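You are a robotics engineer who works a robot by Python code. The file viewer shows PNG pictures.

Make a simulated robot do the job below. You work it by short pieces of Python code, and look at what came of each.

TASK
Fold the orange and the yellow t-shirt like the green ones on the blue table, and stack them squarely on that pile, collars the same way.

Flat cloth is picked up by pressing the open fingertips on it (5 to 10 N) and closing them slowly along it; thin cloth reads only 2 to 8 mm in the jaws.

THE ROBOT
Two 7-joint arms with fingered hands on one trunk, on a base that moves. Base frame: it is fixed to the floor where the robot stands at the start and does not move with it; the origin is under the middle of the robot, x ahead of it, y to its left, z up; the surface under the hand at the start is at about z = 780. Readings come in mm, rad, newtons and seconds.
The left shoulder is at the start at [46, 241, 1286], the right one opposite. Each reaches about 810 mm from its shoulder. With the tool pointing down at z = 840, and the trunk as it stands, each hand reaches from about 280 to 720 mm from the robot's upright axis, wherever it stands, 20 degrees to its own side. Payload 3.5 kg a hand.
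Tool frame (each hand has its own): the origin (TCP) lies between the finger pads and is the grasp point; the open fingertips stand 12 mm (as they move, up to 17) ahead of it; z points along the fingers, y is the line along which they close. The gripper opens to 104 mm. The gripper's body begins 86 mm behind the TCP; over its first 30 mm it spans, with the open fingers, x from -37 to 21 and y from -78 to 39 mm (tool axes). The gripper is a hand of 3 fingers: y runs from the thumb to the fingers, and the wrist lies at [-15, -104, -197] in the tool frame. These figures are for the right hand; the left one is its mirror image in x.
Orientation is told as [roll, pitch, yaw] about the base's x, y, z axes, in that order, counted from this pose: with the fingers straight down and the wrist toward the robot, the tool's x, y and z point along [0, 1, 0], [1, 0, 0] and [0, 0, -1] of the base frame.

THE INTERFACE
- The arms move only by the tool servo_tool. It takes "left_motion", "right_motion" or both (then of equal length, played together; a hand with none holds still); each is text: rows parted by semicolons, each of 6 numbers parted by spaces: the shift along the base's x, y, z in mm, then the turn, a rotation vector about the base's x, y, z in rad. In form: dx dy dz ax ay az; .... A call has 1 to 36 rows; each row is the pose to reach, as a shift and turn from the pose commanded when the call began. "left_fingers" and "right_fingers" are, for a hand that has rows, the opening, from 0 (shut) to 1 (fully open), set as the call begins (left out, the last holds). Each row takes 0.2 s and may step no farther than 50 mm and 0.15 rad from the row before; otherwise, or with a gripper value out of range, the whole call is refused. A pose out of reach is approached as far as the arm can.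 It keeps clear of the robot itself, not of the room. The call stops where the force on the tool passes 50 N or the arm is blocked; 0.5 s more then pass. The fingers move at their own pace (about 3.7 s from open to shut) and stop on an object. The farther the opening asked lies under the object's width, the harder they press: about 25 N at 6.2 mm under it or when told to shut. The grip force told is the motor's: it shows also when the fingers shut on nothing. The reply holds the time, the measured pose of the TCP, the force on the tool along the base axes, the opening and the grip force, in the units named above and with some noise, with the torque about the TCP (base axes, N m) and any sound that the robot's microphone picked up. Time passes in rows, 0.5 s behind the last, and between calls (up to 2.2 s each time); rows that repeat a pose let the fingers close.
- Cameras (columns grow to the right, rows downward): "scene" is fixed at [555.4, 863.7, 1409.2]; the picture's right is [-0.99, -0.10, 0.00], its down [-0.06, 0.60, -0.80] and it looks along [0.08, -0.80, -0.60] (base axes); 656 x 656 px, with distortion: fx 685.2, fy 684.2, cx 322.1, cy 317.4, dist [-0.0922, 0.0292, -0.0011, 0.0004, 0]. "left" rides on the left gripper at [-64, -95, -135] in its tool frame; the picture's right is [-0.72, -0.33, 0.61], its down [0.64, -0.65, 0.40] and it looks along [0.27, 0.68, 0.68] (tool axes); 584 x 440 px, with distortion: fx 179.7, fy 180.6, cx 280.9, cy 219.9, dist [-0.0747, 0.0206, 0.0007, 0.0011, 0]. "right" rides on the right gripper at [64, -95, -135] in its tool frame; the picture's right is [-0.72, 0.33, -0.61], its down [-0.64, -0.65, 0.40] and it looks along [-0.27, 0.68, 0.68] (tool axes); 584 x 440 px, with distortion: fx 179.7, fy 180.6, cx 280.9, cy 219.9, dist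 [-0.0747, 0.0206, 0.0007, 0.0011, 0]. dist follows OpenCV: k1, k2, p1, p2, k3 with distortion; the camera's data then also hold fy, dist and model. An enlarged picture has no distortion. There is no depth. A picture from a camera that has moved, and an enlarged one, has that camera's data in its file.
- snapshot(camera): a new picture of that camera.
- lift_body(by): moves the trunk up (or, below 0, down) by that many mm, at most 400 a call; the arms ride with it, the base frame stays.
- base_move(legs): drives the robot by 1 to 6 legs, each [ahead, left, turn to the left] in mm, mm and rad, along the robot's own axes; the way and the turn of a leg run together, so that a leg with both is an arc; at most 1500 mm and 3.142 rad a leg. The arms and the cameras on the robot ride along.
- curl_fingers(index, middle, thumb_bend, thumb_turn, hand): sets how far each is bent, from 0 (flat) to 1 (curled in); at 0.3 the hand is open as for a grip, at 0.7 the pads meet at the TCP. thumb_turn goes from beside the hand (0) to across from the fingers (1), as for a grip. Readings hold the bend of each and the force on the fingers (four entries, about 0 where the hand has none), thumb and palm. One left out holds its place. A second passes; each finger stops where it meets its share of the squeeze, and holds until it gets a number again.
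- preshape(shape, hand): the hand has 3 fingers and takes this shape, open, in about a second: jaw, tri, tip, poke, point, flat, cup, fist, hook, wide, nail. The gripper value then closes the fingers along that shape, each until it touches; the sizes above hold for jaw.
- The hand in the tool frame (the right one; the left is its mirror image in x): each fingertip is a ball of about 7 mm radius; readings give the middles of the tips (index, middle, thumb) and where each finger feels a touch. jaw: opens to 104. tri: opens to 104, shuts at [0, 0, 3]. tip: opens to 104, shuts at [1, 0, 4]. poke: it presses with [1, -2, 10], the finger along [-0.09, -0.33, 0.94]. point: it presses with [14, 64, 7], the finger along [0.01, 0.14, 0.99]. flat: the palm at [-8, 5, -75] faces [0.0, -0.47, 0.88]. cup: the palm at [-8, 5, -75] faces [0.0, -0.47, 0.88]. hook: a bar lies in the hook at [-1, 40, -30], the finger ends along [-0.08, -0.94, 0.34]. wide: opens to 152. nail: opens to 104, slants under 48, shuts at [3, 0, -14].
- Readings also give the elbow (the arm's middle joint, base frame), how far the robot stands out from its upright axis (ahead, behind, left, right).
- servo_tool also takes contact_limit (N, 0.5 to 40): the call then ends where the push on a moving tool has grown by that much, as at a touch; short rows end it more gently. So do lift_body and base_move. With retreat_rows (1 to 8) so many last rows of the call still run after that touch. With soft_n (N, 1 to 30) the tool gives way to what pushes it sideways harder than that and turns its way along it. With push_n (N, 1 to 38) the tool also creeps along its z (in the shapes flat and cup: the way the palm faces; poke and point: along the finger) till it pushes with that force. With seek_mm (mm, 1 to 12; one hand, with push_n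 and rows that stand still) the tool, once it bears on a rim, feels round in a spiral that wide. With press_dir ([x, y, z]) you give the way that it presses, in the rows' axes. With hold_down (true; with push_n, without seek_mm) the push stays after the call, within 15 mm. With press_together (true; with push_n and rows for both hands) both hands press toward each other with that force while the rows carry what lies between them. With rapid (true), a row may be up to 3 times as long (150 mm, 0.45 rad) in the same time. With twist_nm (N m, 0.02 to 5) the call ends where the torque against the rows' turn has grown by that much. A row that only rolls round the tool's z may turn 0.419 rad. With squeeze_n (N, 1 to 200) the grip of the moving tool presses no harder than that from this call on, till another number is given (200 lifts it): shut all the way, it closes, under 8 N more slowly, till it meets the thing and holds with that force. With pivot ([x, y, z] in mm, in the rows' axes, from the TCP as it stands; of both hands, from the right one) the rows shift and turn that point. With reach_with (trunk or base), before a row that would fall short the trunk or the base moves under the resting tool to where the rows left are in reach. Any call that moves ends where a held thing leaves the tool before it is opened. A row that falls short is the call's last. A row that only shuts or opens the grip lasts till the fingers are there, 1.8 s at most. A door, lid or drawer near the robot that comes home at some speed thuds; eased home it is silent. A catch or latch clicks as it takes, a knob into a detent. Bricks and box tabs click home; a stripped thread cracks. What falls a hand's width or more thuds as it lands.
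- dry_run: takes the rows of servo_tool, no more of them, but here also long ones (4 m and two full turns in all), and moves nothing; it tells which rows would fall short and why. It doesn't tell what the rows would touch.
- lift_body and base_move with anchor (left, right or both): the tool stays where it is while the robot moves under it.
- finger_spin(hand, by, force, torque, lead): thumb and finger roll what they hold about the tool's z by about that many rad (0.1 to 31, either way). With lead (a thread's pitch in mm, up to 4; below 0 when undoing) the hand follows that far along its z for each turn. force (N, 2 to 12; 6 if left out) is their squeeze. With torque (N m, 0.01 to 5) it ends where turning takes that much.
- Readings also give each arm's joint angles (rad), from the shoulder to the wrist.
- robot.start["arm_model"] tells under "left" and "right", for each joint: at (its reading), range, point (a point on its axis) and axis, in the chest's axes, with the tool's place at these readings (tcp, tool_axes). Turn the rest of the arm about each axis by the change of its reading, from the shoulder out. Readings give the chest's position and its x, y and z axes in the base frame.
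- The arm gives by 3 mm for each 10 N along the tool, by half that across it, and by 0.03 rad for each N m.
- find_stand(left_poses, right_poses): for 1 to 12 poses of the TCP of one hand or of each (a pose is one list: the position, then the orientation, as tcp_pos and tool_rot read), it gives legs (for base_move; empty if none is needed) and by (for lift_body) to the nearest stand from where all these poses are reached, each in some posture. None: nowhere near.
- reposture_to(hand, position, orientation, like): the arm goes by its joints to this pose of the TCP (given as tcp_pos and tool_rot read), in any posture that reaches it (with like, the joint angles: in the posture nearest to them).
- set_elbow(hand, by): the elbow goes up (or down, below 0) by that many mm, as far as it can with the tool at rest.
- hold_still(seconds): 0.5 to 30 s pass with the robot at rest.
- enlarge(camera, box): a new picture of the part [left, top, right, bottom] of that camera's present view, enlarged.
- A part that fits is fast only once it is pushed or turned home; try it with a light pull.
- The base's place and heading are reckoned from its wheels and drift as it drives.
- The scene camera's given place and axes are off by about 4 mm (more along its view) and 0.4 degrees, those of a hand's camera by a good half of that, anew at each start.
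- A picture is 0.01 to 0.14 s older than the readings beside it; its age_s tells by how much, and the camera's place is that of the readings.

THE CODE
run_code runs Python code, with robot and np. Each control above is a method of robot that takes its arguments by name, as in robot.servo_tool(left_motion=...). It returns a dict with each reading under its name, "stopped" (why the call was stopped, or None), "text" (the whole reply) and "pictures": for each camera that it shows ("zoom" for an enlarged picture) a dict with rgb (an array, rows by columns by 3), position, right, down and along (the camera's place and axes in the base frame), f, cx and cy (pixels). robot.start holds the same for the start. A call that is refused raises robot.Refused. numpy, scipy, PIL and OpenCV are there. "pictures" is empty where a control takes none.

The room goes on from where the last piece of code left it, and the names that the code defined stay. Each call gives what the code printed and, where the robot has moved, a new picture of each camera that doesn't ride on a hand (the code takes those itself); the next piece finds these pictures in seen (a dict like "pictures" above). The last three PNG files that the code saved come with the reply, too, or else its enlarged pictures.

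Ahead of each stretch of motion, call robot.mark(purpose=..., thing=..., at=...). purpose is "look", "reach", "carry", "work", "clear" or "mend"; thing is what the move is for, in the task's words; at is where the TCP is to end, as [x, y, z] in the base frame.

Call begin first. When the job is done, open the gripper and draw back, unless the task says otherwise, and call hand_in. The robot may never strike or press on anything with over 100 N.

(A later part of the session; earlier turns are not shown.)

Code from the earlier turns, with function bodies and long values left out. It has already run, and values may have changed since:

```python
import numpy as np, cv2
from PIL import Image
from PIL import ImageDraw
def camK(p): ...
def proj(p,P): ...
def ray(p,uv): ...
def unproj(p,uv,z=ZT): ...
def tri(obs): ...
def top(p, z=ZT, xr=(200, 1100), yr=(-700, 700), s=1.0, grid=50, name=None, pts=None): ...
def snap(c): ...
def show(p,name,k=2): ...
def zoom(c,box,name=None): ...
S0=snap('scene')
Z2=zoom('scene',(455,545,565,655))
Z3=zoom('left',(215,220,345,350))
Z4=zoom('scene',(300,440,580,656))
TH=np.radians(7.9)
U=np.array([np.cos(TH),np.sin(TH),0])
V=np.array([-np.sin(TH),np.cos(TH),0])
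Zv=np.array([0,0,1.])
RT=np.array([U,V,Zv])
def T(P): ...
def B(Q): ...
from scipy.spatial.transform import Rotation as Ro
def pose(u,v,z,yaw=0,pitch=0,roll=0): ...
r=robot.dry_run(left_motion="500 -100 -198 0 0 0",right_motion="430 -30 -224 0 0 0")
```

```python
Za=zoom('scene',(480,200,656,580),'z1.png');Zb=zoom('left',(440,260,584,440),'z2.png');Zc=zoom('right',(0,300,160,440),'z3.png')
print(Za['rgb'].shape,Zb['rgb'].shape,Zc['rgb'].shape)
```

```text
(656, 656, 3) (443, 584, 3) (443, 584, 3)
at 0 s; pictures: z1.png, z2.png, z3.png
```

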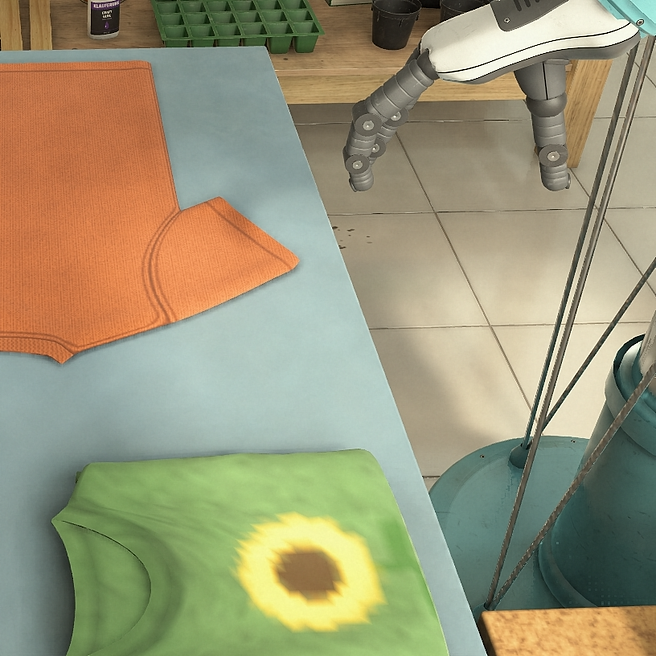

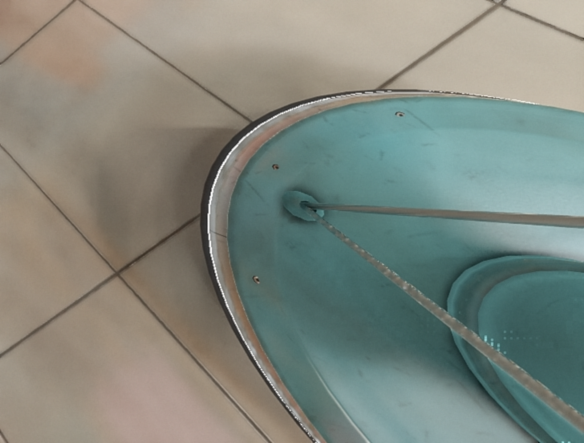

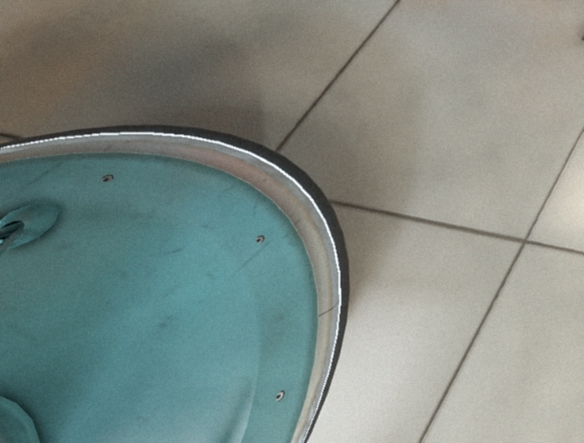

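```python
R0m=np.array([[0,1,0],[1,0,0],[0,0,-1.]]).T
state={'r':robot.start}
def keep(r):
    if 'left_tcp_pos' in r: state['r']=r
    return r
def cur(h):
    r=state['r']; return np.array(r[h+'_tcp_pos'],float),Ro.from_euler('xyz',r[h+'_tool_rot'])
RZT=Ro.from_euler('z',TH)
def brief(r=None):
    r=r or state['r']
    print('t',r.get('clock'),'stopped:',r.get('stopped'))
    for h in ('left','right'):
        e=(RZT.inv()*Ro.from_euler('xyz',r[h+'_tool_rot'])).as_euler('xyz',degrees=True)
        print(' ',h,'uvz',T(r[h+'_tcp_pos']).round(1),'rpy',e.round(1),'F',r[h+'_contact_force'],'w',r[h+'_grip_width'],'gf',r[h+'_grip_force'],'ff',r[h+'_finger forces'],'elb',T(r[h+'_elbow']).round(0))
        print('     q',r[h+'_joint angles'],'tips',r[h+'_fingertips'])
    b=r['robot x, y, heading']
    print('  base uv',T([b[0],b[1],0]).round(1)[:2],'hdg',round(np.degrees(b[2]-TH),2),'chest',T(r['chest position']).round(0),'pitch',round(np.degrees(np.arcsin(-r['chest axes'][0][2])),1),'travel',r['trunk travel left (down, up)'])
    known=('clock','left_','right_','trunk','robot x','stands','chest','at ')
    for l in r['text'].split('\n'):
        if not l.startswith(known): print('  >',l)
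def leg_to(u,v,hd_deg=0):
    b=state['r']['robot x, y, heading']; d=B([u,v,0])[:2]-np.array(b[:2]); th=TH+np.radians(hd_deg)-b[2]
    a=-(b[2]+th/2); R=np.array([[np.cos(a),-np.sin(a)],[np.sin(a),np.cos(a)]]); s=np.sinc(th/2/np.pi)
    l=R@d/s
    return [float(l[0]),float(l[1]),float(th)]
def mark(p,thing,uvz): robot.mark(purpose=p,thing=thing,at=[round(float(a),1) for a in B(uvz)])
mark('reach','orange t-shirt',[490,5,800])
leg=leg_to(165,-100);print(leg)
r=keep(robot.base_move(legs=[leg]));brief()
```

```text
[169.31667054967926, -87.71804057586806, 0.13888101090755203]
t 1.9 stopped: None
  left uvz [527.8 158.4 994.8] rpy [0.  0.  0.4] F [0.5, 0.1, 0.1] w 103.7 gf 0.0 ff [0.0, 0.1, 0.1, 0.0, 0.0, 0.0] elb [ 231.  265. 1010.]
     q [0.066, 0.419, -0.056, 2.496, 0.3, -1.777, 0.372] tips [[-6.0, 57.7, 2.0], [10.9, 59.1, 4.0], [0.1, -59.2, 2.5]]
  right uvz [ 613.2 -235.2 1020.6] rpy [0.1 0.  0.5] F [-0.3, -0.2, 0.6] w 103.7 gf 0.2 ff [0.1, 0.0, 0.1, 0.1, 0.0, 0.1] elb [ 410. -496. 1124.]
     q [0.899, 0.634, -0.976, 2.18, 0.503, -1.712, 1.108] tips [[5.7, 57.7, 2.7], [-11.0, 59.2, 4.5], [-0.4, -58.7, 2.6]]
  base uv [ 158.3 -102.4] hdg 0.24 chest [ 187.  -98. 1288.] pitch 4.1 travel [-382.0, 372.0]
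at 2 s; pictures: scene
```

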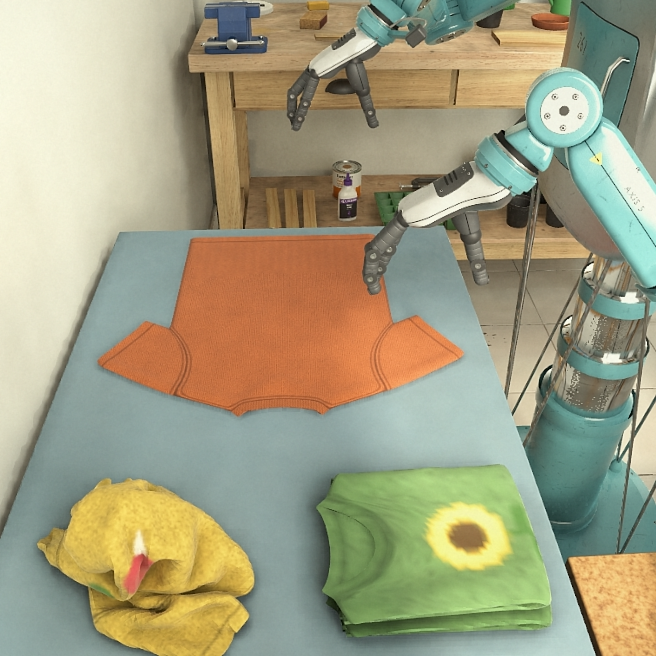

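```python
def topT(p,z=783,ur=(350,1050),vr=(-400,600),s=1.3,grid=50,name=None,pts=None,off=None,lines=None):
    us=ur[1]-(np.arange(int((ur[1]-ur[0])*s))+.5)/s; vs=vr[1]-(np.arange(int((vr[1]-vr[0])*s))+.5)/s
    X,Y=np.meshgrid(us,vs,indexing='ij')
    uv=proj(p,B(np.stack([X,Y,np.full_like(X,z)],-1))).astype(np.float32)
    uv=np.nan_to_num(uv,nan=-10)
    im=cv2.remap(p['rgb'],uv[...,0],uv[...,1],cv2.INTER_CUBIC)
    if name is None: return im
    I=Image.fromarray(im).convert('RGBA'); O=Image.new('RGBA',I.size,(0,0,0,0)); d=ImageDraw.Draw(O)
    if grid:
        for x in np.arange(np.ceil(ur[0]/grid)*grid,ur[1],grid):
            v=(ur[1]-x)*s; d.line([(0,v),(I.size[0],v)],fill=(0,0,0,80 if x%100==0 else 35)); d.text((2,v),str(int(x)),fill=(255,0,255,255))
        for y in np.arange(np.ceil(vr[0]/grid)*grid,vr[1],grid):
            u=(vr[1]-y)*s; d.line([(u,0),(u,I.size[1])],fill=(0,0,0,80 if y%100==0 else 35)); d.text((u+1,2),str(int(y)),fill=(255,0,255,255))
    if pts is not None:
        for q in pts:
            u=(vr[1]-q[1])*s; v=(ur[1]-q[0])*s; d.ellipse([u-3,v-3,u+3,v+3],outline=(0,0,255,255))
    for ln in (lines or []):
        d.line([((vr[1]-q[1])*s,(ur[1]-q[0])*s) for q in ln],fill=(0,0,255,200))
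    Image.alpha_composite(I,O).convert('RGB').save(name)
    return im
def tips(h,r=None):
    r=r or state['r']; R=Ro.from_euler('xyz',r[h+'_tool_rot']).as_matrix()@R0m
    return np.array(r[h+'_tcp_pos'])+np.array(r[h+'_fingertips'])@R.T
def overlay(p,P,name,k=2):
    h,w=p['rgb'].shape[:2]; I=Image.fromarray(p['rgb']).resize((int(w*k),int(h*k)),Image.LANCZOS); d=ImageDraw.Draw(I)
    for q in proj(p,np.array(P)):
        if np.isfinite(q).all():
            x,y=(q+.5)*k; d.ellipse([x-3,y-3,x+3,y+3],outline=(255,0,0))
    I.save(name)
OR0=[(532,-307),(867,-307),(492,-60),(439,36),(644,150),(753,150),(961,34),(908,-58),(868,-39),(531,-41),(557,107),(842,106),(400,-343),(1006,-342)]
S=snap('scene');L=snap('left');R=snap('right')
Zs=zoom('scene',(260,60,520,320))
overlay(Zs,np.r_[tips('left'),tips('right')],'a.png',1.5)
topT(L,name='b.png',pts=OR0,vr=(-400,700));topT(R,name='c.png',pts=OR0,vr=(-400,700))
```

```text
at 2 s; pictures: a.png, b.png, c.png
```

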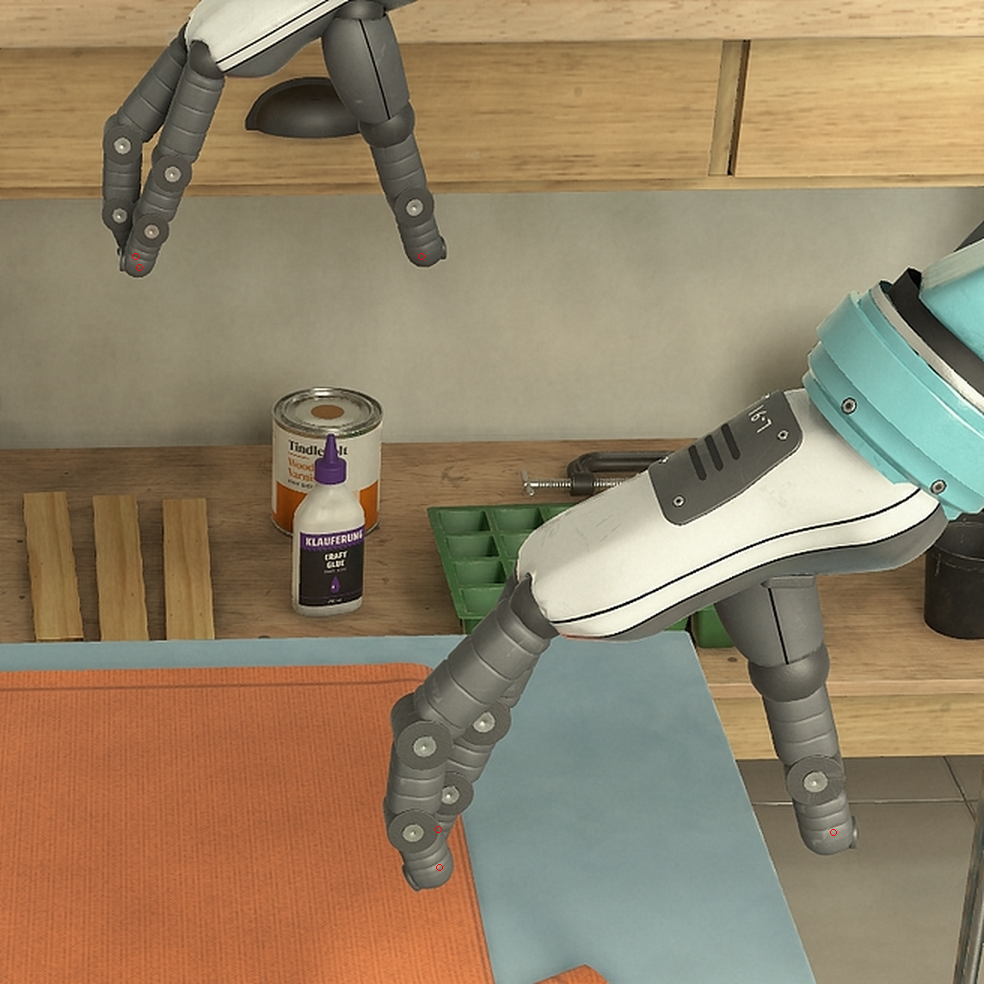

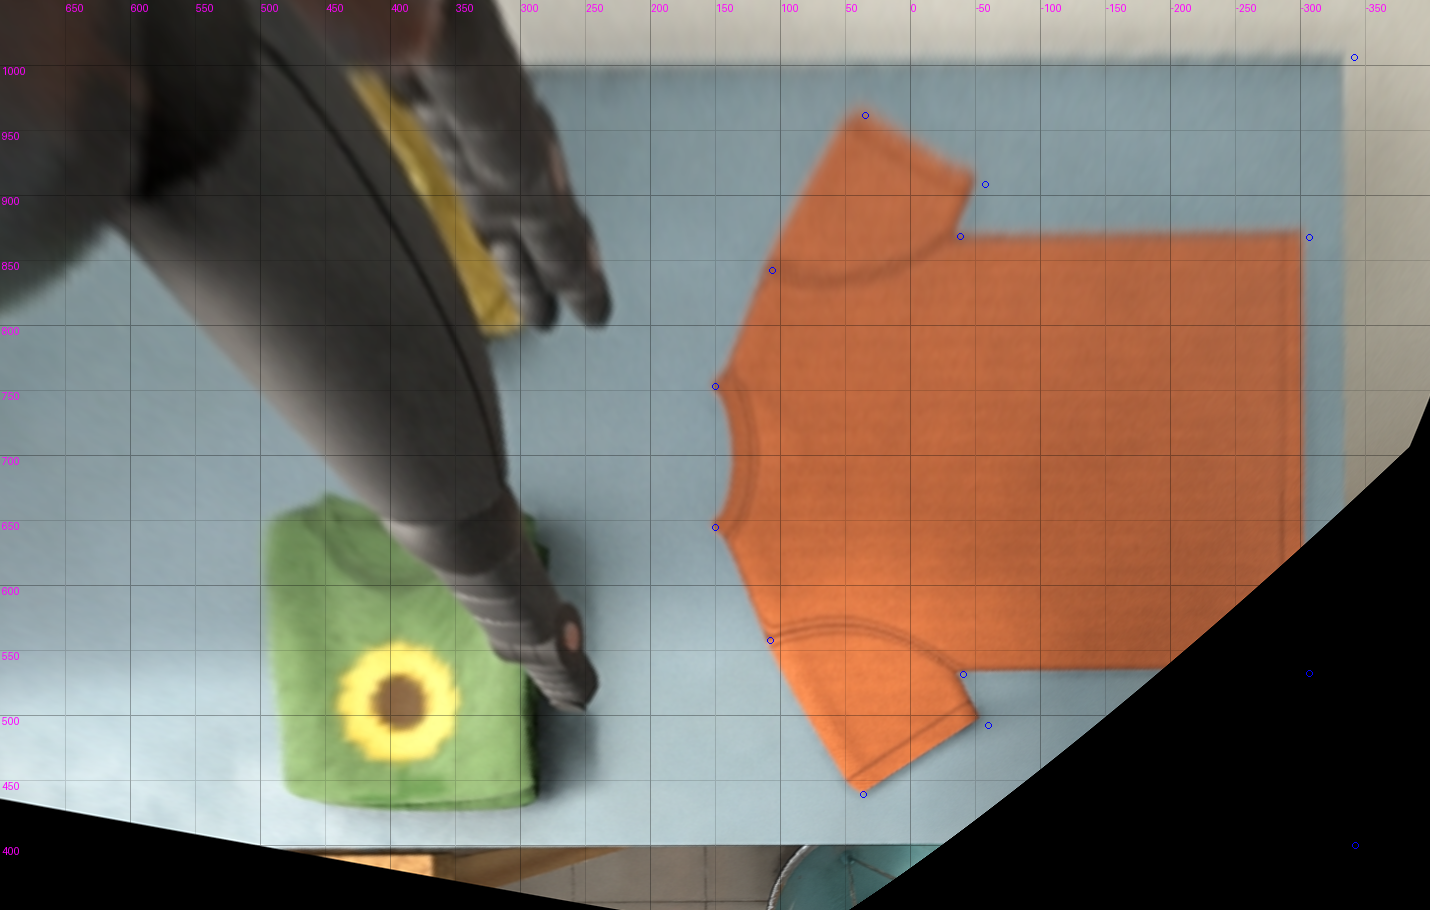

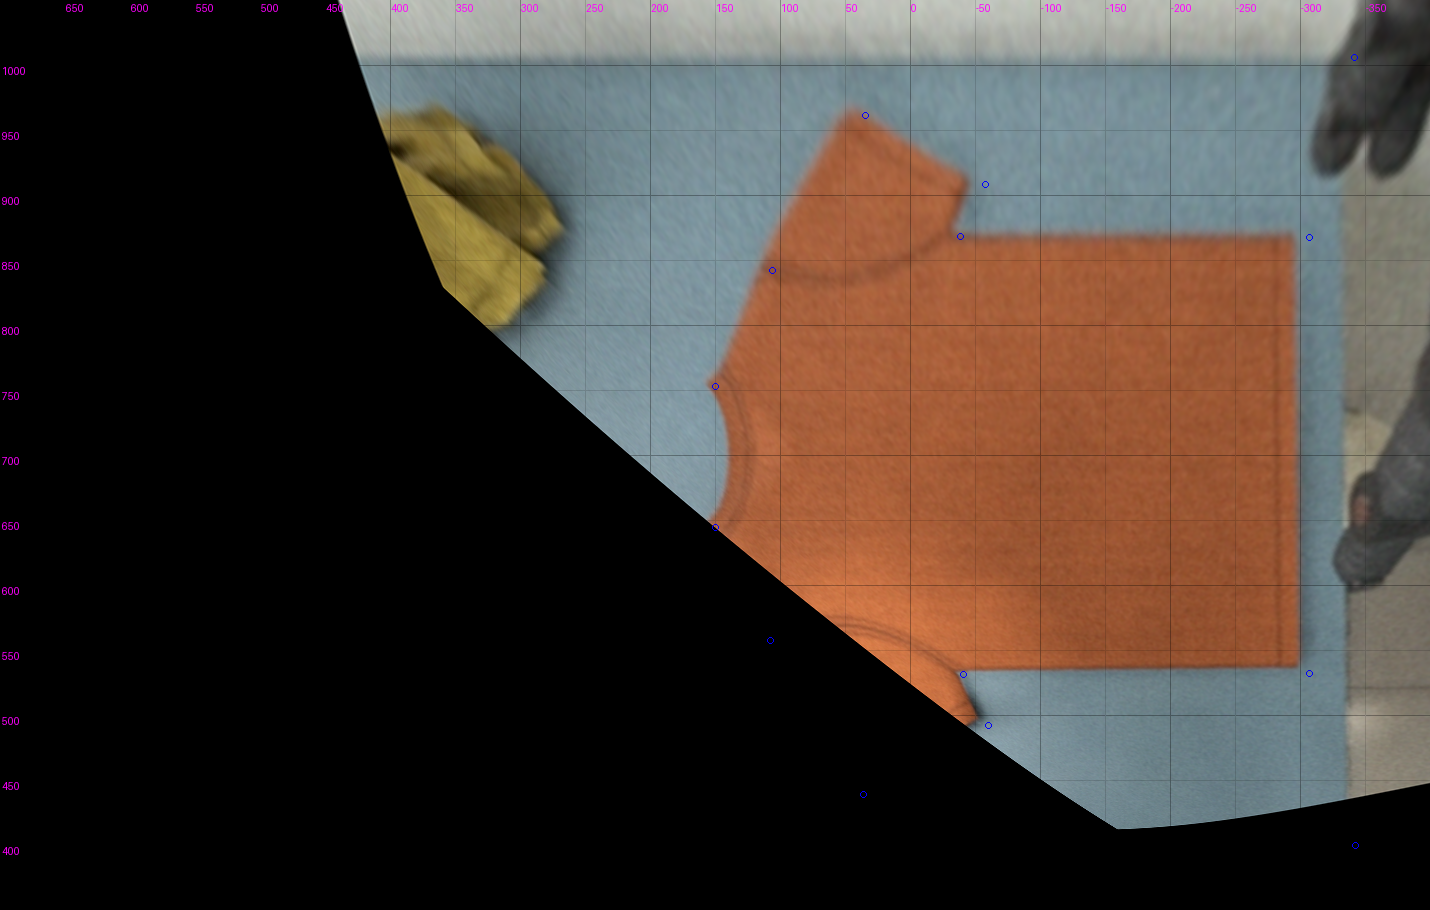

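```python
from scipy.interpolate import PchipInterpolator, CubicSpline
from scipy.spatial.transform import RotationSpline, Slerp
def ori(yaw=0,pitch=0,roll=0):
    # in table frame; pitch>0 : fingertips swing toward the robot (about +v), applied before yaw
    return RZT*Ro.from_euler('xyz',[roll,pitch,yaw],degrees=True)
def W(u,v,z,yaw=0,pitch=0,roll=0): return (B([u,v,z]),ori(yaw,pitch,roll))
def densify(h,wps,start=None):
    p0,r0=start or cur(h)
    P=np.array([p0]+[w[0] for w in wps]); Rv=np.array([np.zeros(3)]+[(w[1]*r0.inv()).as_rotvec() for w in wps])
    return P-p0,Rv
def plan(L=None,R=None,step=38,rstep=0.11,n=None,ease=True,starts=None):
    hs={h:densify(h,w,(starts or {}).get(h)) for h,w in (('left',L),('right',R)) if w}
    seg=None
    for h,(P,Rv) in hs.items():
        s=np.maximum(np.linalg.norm(np.diff(P,axis=0),axis=1)/step,np.linalg.norm(np.diff(Rv,axis=0),axis=1)/rstep)
        seg=s if seg is None else np.maximum(seg,s)
    seg=np.maximum(seg,1e-3); t=np.r_[0,np.cumsum(seg)]
    N=n or int(np.ceil(t[-1]*1.05))+(2 if ease else 0)
    while True:
        w=np.ones(N)
        if ease and N>=4: w[0]=.45;w[-1]=.3;w[1]=.85;w[-2]=.7
        tt=np.cumsum(w)/w.sum()*t[-1]
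        out={h:np.c_[PchipInterpolator(t,P)(tt),PchipInterpolator(t,Rv)(tt)] for h,(P,Rv) in hs.items()}
        ok=True
        for a in out.values():
            d=np.diff(np.r_[np.zeros((1,6)),a],axis=0)
            if np.linalg.norm(d[:,:3],axis=1).max()>49 or np.linalg.norm(d[:,3:],axis=1).max()>0.147: ok=False
        if ok: return out
        N+=1
def txt(a): return '; '.join(' '.join(f'{x:.2f}' if i<3 else f'{x:.4f}' for i,x in enumerate(r)) for r in a)
def dry(L=None,R=None,raw=False):
    kw={}
    for h,w in (('left',L),('right',R)):
        if w:
            P,Rv=densify(h,w); kw[h+'_motion']=txt(np.c_[P,Rv][1:])
    r=robot.dry_run(**kw); print('\n'.join(l for l in r['text'].split('\n') if 'fingertips at' not in l and not l.startswith('at ')))
def go(L=None,R=None,lf=None,rf=None,step=38,rstep=.11,n=None,ease=True,hold=0,quiet=False,**kw):
    o=plan(L,R,step,rstep,n,ease)
    for h,a in o.items():
        if hold: a=np.r_[a,np.repeat(a[-1:],hold,0)]
        assert len(a)<=36,len(a)
        kw[h+'_motion']=txt(a)
    if lf is not None: kw['left_fingers']=lf
    if rf is not None: kw['right_fingers']=rf
    r=keep(robot.servo_tool(**kw))
    if not quiet: brief(r)
    return r
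def rel(L=None,R=None,lf=None,rf=None,quiet=False,**kw):
    # rows of table-frame shifts
    for h,a in (('left',L),('right',R)):
        if a is not None:
            a=np.array(a,float); kw[h+'_motion']=txt(np.c_[B(a[:,:3]),np.zeros((len(a),3)) if a.shape[1]==3 else B(a[:,3:])])
    if lf is not None: kw['left_fingers']=lf
    if rf is not None: kw['right_fingers']=rf
    r=keep(robot.servo_tool(**kw))
    if not quiet: brief(r)
    return r
dry([W(482,25,815),W(482,25,795),W(600,25,900),W(730,25,815,0,25)],[W(564,-283,815),W(564,-283,795),W(610,-283,830),W(645,-283,815,0,25)])
```

```text
every row is in reach
at 2 s; pictures: scene
```

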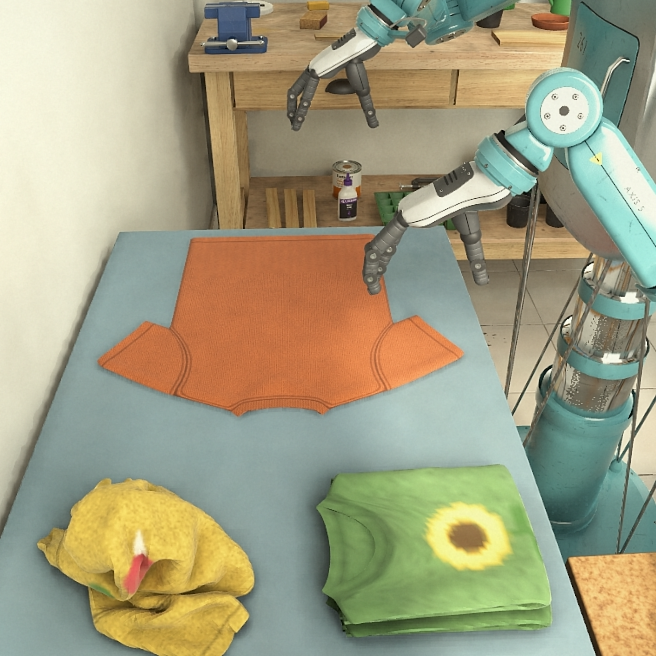

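```python
mark('reach','orange t-shirt, near sleeve and hem corner',[482,25,800])
r=go([W(486,35,860),W(482,25,815)],[W(566,-280,860),W(564,-283,815)],lf=.36,rf=.36,step=24)
def look(n=None):
    global S,L,R
    S=snap('scene');L=snap('left');R=snap('right')
def side(ims,name):
    h=max(i.shape[0] for i in ims); Image.fromarray(np.hstack([np.pad(i,((0,h-i.shape[0]),(0,0),(0,0))) for i in ims])).save(name)
def fz(name='hands.png',box=(170,130,400,350)):
    a=zoom('left',box);b=zoom('right',(584-box[2]-22,box[1],584-box[0]-22,box[3]));side([a['rgb'],b['rgb']],name);return a,b
look()
topT(L,name='b.png',pts=T(tips('left')),ur=(400,650),vr=(-100,200),s=3);topT(R,name='c.png',pts=T(tips('right')),ur=(450,700),vr=(-400,-100),s=3)
fz()
```

```text
t 4.8 stopped: None
  left uvz [482.2  24.8 815.4] rpy [0. 0. 0.] F [-0.1, -0.1, 0.2] w 36.7 gf 0.1 ff [0.0, 0.0, 0.0, 0.1, 0.0, 0.0] elb [146. 196. 993.]
     q [-0.208, 0.227, -0.559, 2.098, -0.333, -1.208, 0.632] tips [[-5.4, 25.3, 4.1], [11.3, 25.8, 5.0], [0.6, -26.7, 3.3]]
  right uvz [ 563.9 -282.4  815.4] rpy [0.1 0.  0. ] F [0.1, 0.3, 0.3] w 38.1 gf 0.1 ff [0.0, 0.0, 0.0, 0.0, 0.0, 0.0] elb [ 313. -528. 1074.]
     q [0.473, 0.77, -1.14, 1.953, 0.066, -1.159, 1.246] tips [[6.2, 25.5, 4.0], [-11.0, 25.8, 3.1], [0.2, -26.7, 2.6]]
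  base uv [ 158.8 -102.7] hdg 0.24 chest [ 187.  -98. 1287.] pitch 4.1 travel [-382.0, 372.0]
  > left joints allow a turn about the tool's z of: [5.061, -0.349]
  > right joints allow a turn about the tool's z of: [1.571, -1.047]
at 5 s; pictures: scene, b.png, c.png, hands.png
```

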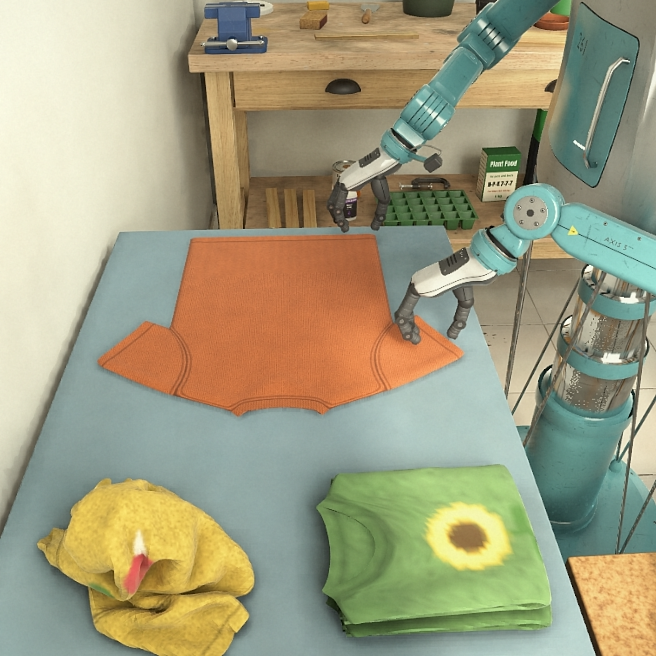

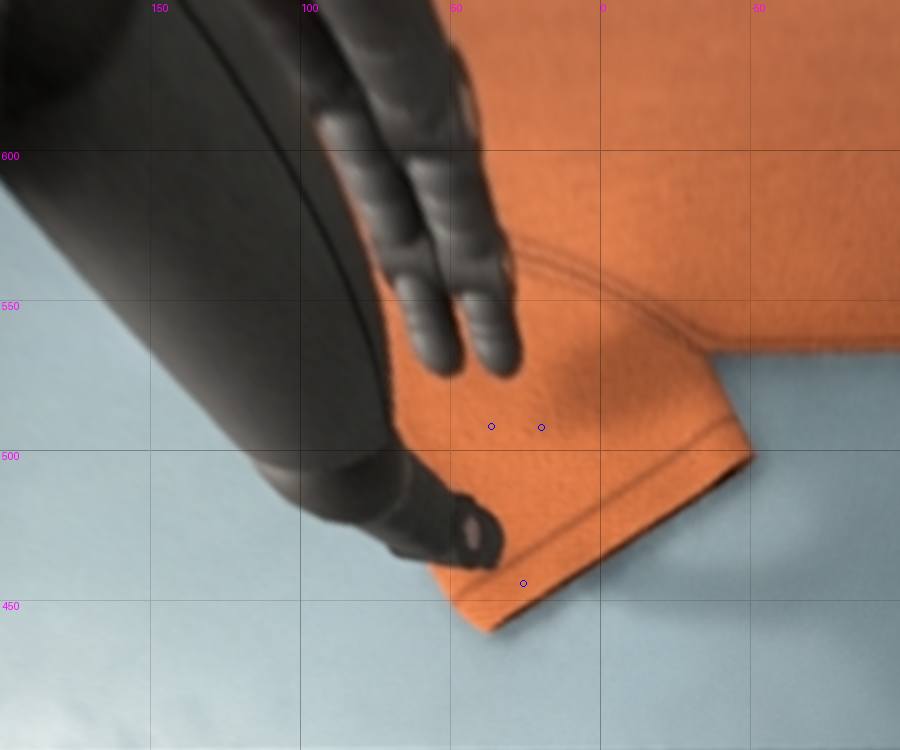

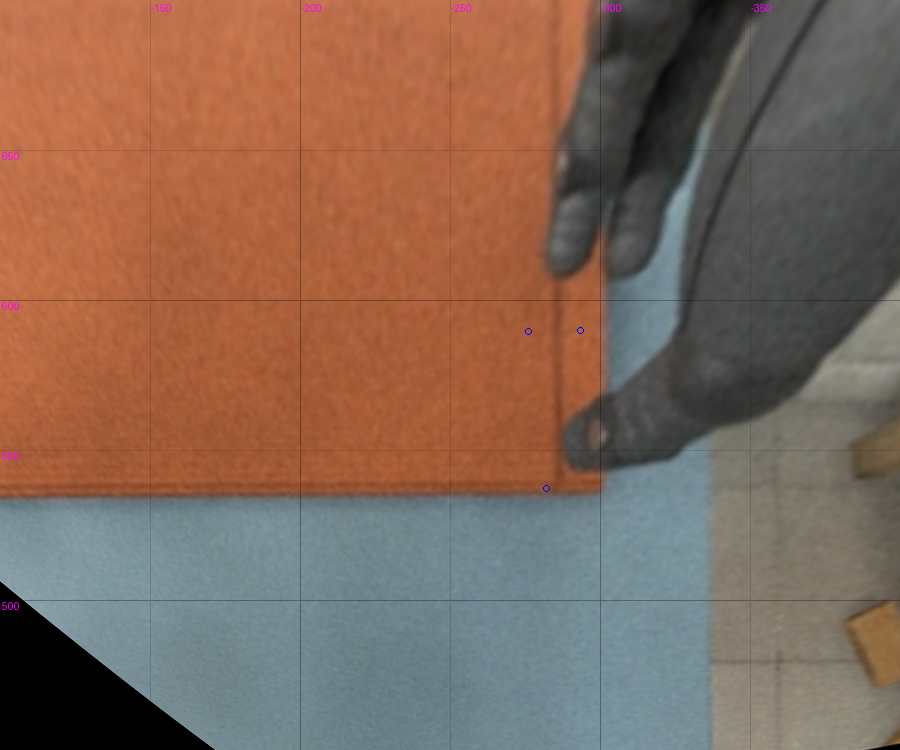

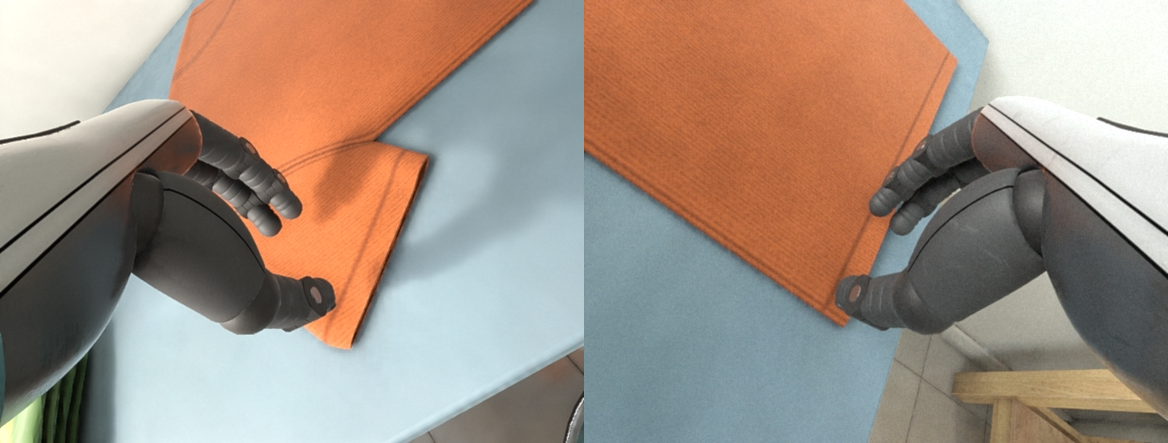

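```python
r=rel([[1,0,-6],[1,0,-12],[1,0,-16]]+[[1,0,-17]]*5,[[2,0,-6],[2,0,-12],[2,0,-16]]+[[2,0,-17]]*5,push_n=7)
```

```text
t 7.0 stopped: None
  left uvz [483.   24.4 793.2] rpy [-0.  -0.4  0. ] F [-0.3, 0.7, 7.4] w 37.1 gf 0.1 ff [0.1, 0.0, 0.1, 0.0, 0.0, 0.0] elb [144. 194. 993.]
     q [-0.213, 0.222, -0.557, 2.018, -0.351, -1.124, 0.66] tips [[-5.4, 25.3, 4.1], [11.3, 25.8, 5.0], [0.6, -26.7, 3.3]]
  right uvz [ 566.1 -282.6  793.2] rpy [ 0.2 -0.5  0. ] F [-0.8, -0.7, 6.5] w 37.6 gf 0.1 ff [0.0, 0.0, 0.1, 0.0, 0.0, 0.0] elb [ 309. -520. 1066.]
     q [0.447, 0.738, -1.143, 1.871, 0.021, -1.094, 1.258] tips [[6.2, 25.5, 4.0], [-10.9, 24.8, 4.0], [0.0, -27.0, 2.8]]
  base uv [ 158.8 -102.7] hdg 0.24 chest [ 186.  -98. 1287.] pitch 4.1 travel [-382.0, 372.0]
  > left joints allow a turn about the tool's z of: [4.887, -0.349]
  > right joints allow a turn about the tool's z of: [1.92, -1.047]
at 7 s; pictures: scene
```

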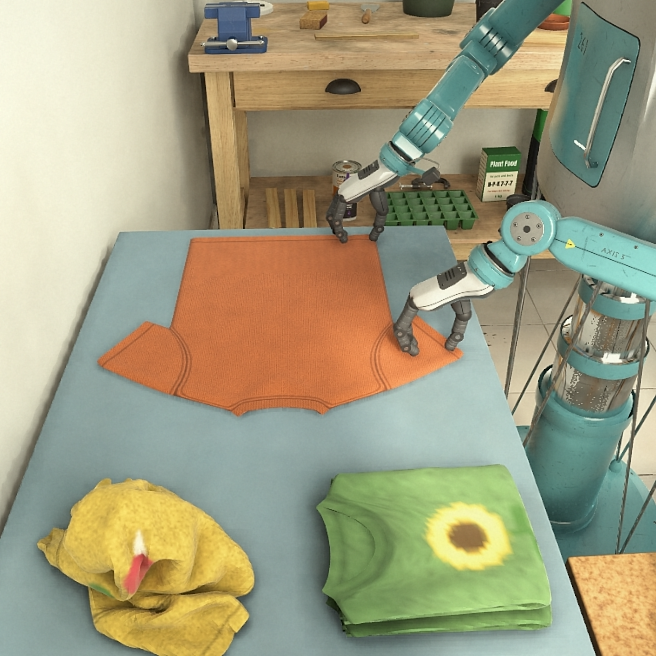

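```python
rows=[[min(2.5*(i+1),15),0,0] for i in range(10)]
r=rel(rows,rows,lf=0,rf=0,push_n=7)
fz();zoom('scene',(300,180,500,380),'z1.png');
```

```text
t 9.4 stopped: None
  left uvz [498.1  24.7 793.3] rpy [-0.1 -0.2  0.1] F [0.0, -0.6, 6.7] w 0.0 gf 25.4 ff [0.1, 0.1, 0.1, 0.0, 0.0, 0.1] elb [158. 191. 990.]
     q [-0.166, 0.209, -0.545, 1.984, -0.319, -1.133, 0.642] tips [[-9.9, 3.2, 4.4], [11.1, 3.1, 3.7], [0.1, -8.2, 3.9]]
  right uvz [ 581.6 -282.8  793.4] rpy [ 0.1 -0.2  0. ] F [-0.6, -0.5, 6.4] w 0.0 gf 24.6 ff [0.0, 0.1, 0.0, 0.0, 0.0, 0.0] elb [ 318. -516. 1066.]
     q [0.48, 0.717, -1.134, 1.822, 0.059, -1.077, 1.225] tips [[6.4, 3.0, 4.1], [-10.8, 2.2, 2.8], [-0.2, -9.8, 3.1]]
  base uv [ 158.7 -102.7] hdg 0.24 chest [ 186.  -98. 1287.] pitch 4.1 travel [-382.0, 372.0]
  > left joints allow a turn about the tool's z of: [4.712, -0.349]
  > right joints allow a turn about the tool's z of: [2.967, -0.873]
at 10 s; pictures: scene, hands.png, z1.png
```

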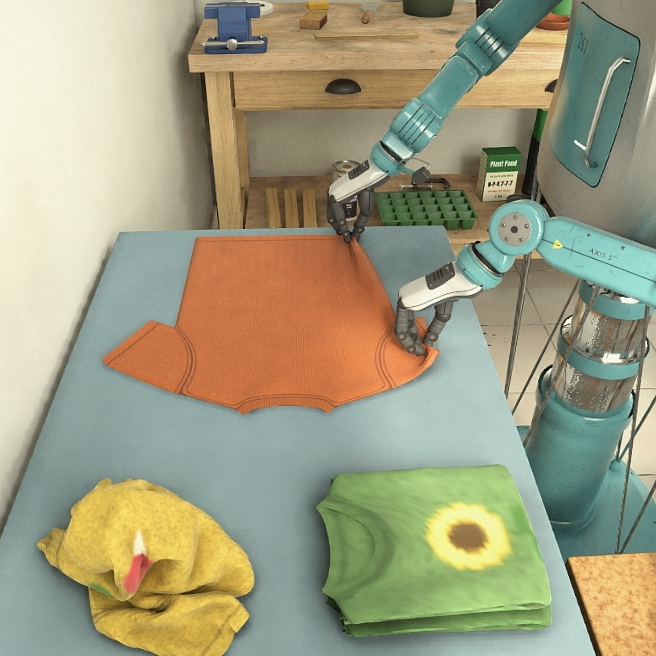

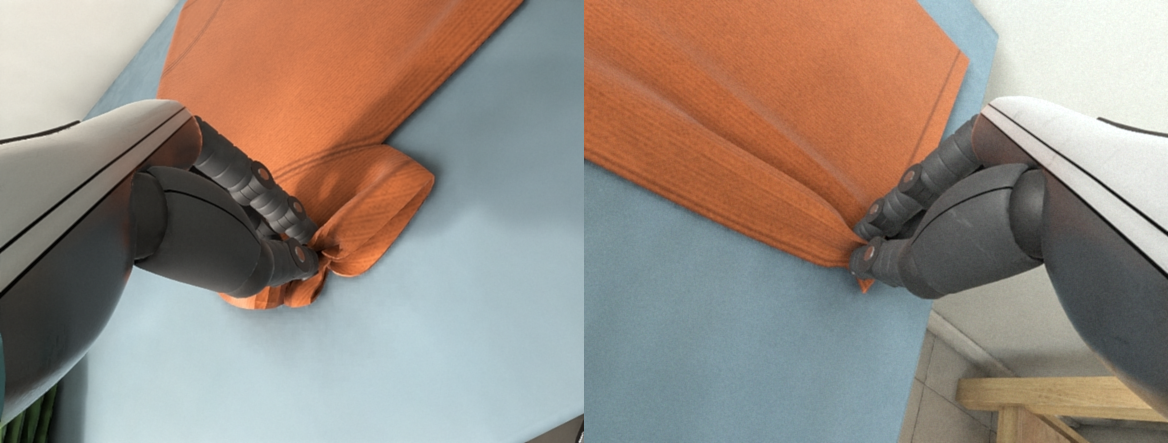

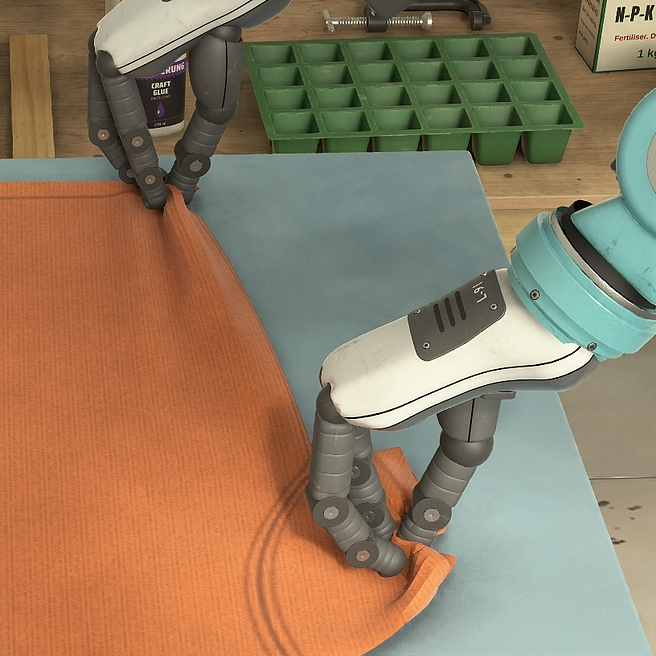

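```python
look();topT(S,name='b.png',ur=(400,1020),vr=(-360,260),s=1.4,pts=OR0)
mark('work','orange t-shirt, fold near side in',[711,25,810])
r=go([W(505,25,820),W(545,25,870,0,4),W(610,25,898,0,12)],[W(585,-283,806),W(600,-283,824,0,8),W(622,-283,836,0,20)],step=22)
fz();zoom('scene',(200,130,500,430),'z1.png');
```

```text
t 12.0 stopped: None
  left uvz [609.6  25.5 895. ] rpy [ 0.2 12.   0. ] F [-0.4, -0.5, -0.3] w 0.0 gf 25.1 ff [0.1, 0.0, 0.0, 0.0, 0.1, 0.1] elb [ 334.  194. 1017.]
     q [0.438, 0.216, -0.572, 1.829, 0.145, -1.649, 0.593] tips [[-5.9, 5.0, 5.0], [11.6, 2.8, 4.4], [0.4, -7.9, 3.2]]
  right uvz [ 621.3 -283.2  833.2] rpy [-0.  20.2  0. ] F [-0.6, -0.1, 0.6] w 0.0 gf 25.3 ff [0.0, 0.0, 0.1, 0.0, 0.0, 0.0] elb [ 389. -487. 1093.]
     q [0.768, 0.604, -1.079, 1.581, 0.66, -1.3, 0.869] tips [[7.3, 4.0, 3.5], [-8.6, 2.0, 4.6], [1.3, -8.9, 3.9]]
  base uv [ 158.7 -102.7] hdg 0.24 chest [ 187.  -98. 1288.] pitch 4.1 travel [-382.0, 372.0]
  > left joints allow a turn about the tool's z of: [2.443, -0.873]
  > right joints allow a turn about the tool's z of: [1.745, -1.571]
at 12 s; pictures: scene, b.png, hands.png, z1.png
```

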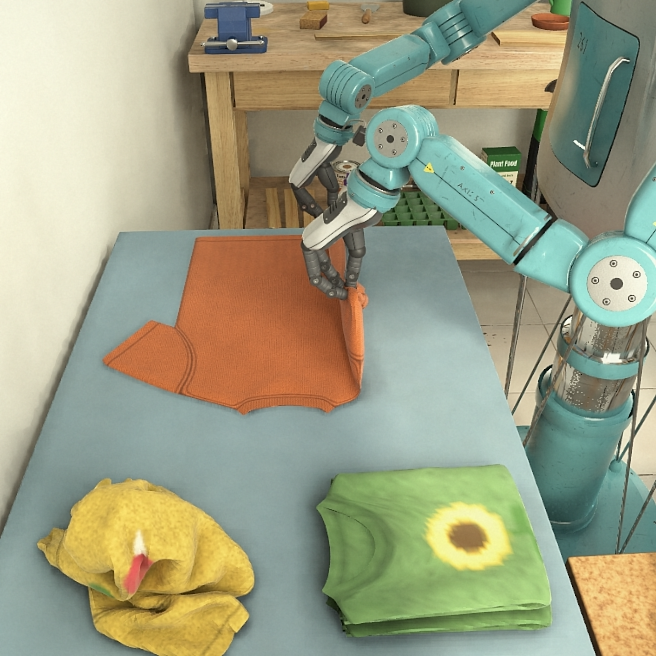

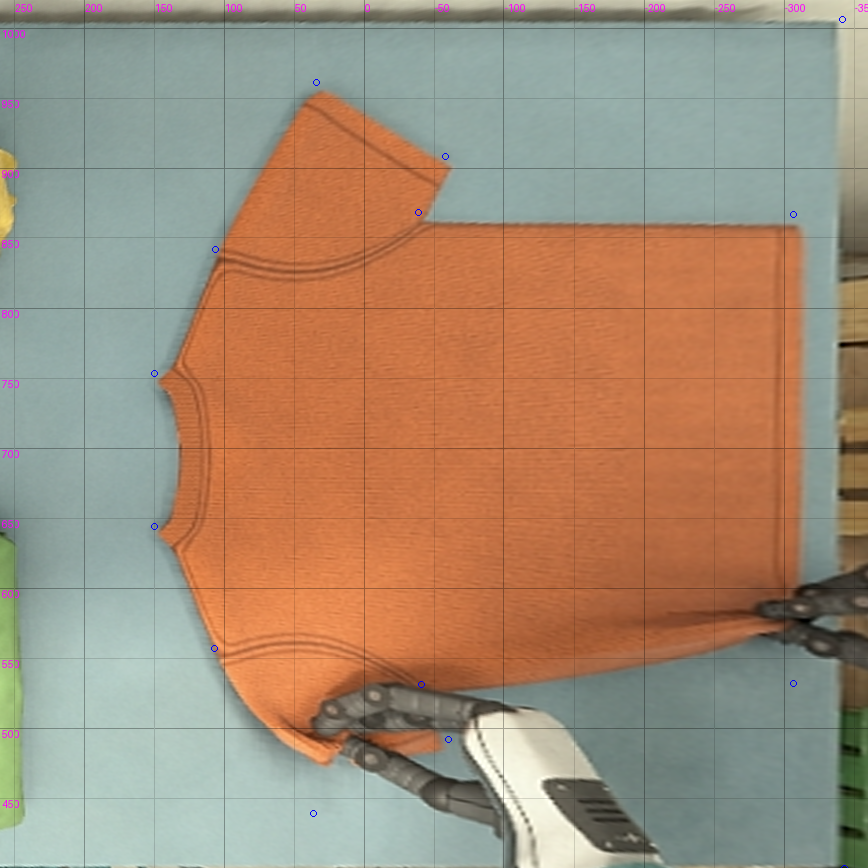

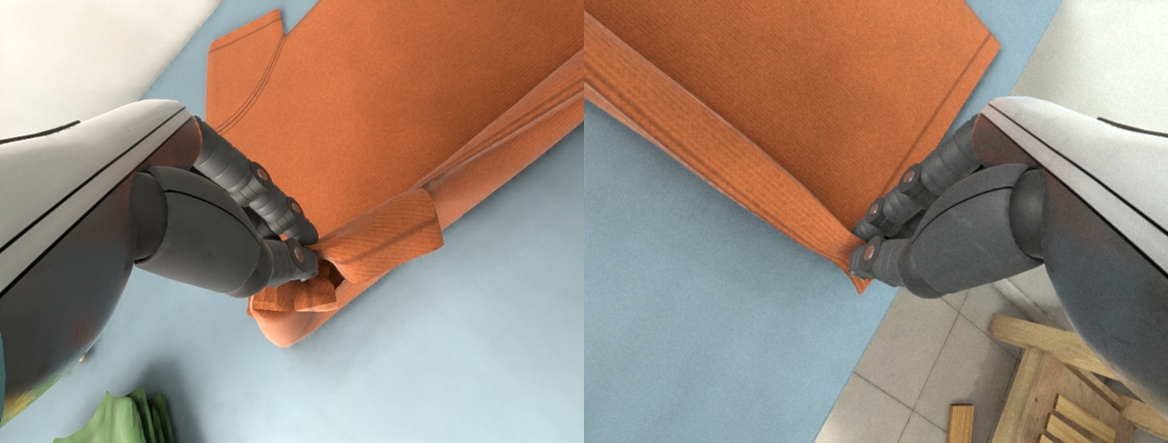

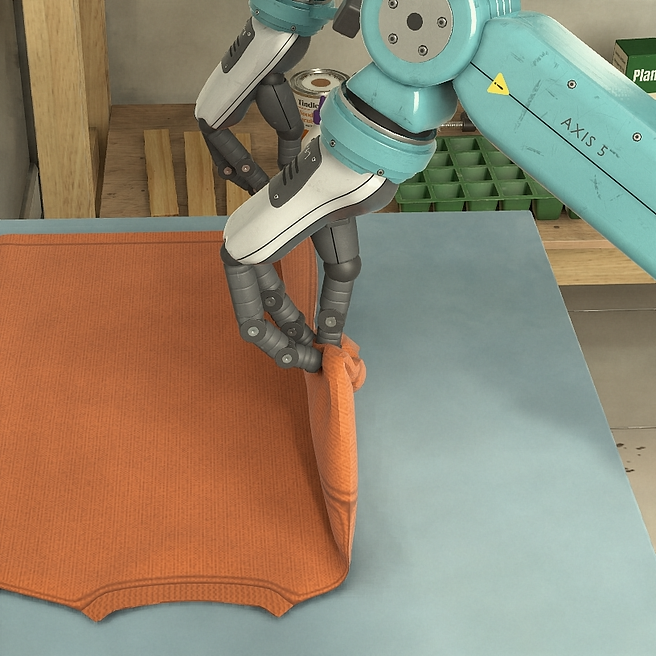

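```python
r=go([W(665,25,865,0,17),W(705,25,816,0,20)],[W(636,-283,826,0,24),W(645,-283,809,0,25)],step=22)
look();topT(S,name='b.png',ur=(400,1020),vr=(-360,260),s=1.4)
side([topT(L,ur=(500,900),vr=(-320,200),s=1.3),topT(R,ur=(500,900),vr=(-320,200),s=1.3)],'c.png')
fz();
```

```text
t 14.5 stopped: None
  left uvz [705.5  24.5 816.3] rpy [-0.2 20.2 -0.2] F [-0.5, -1.1, 0.5] w 0.0 gf 25.4 ff [0.0, 0.1, 0.0, 0.0, 0.0, 0.0] elb [ 422.  150. 1075.]
     q [0.792, 0.079, -0.656, 0.946, 0.337, -1.265, 0.478] tips [[-5.9, 5.0, 5.0], [11.6, 2.8, 4.4], [0.4, -7.9, 3.2]]
  right uvz [ 645.  -282.5  808.5] rpy [-0.2 24.8 -0.2] F [-0.2, 0.0, 1.2] w 0.0 gf 25.0 ff [0.1, 0.1, 0.0, 0.0, 0.0, 0.1] elb [ 410. -455. 1092.]
     q [0.824, 0.485, -1.082, 1.299, 0.737, -1.258, 0.731] tips [[7.3, 4.0, 3.5], [-8.6, 2.0, 4.6], [1.3, -8.9, 3.9]]
  base uv [ 158.8 -102.7] hdg 0.24 chest [ 187.  -98. 1288.] pitch 4.1 travel [-382.0, 372.0]
  > left joints allow a turn about the tool's z of: [0.873, -0.698]
  > right joints allow a turn about the tool's z of: [1.222, -1.222]
at 15 s; pictures: scene, b.png, c.png, hands.png
```

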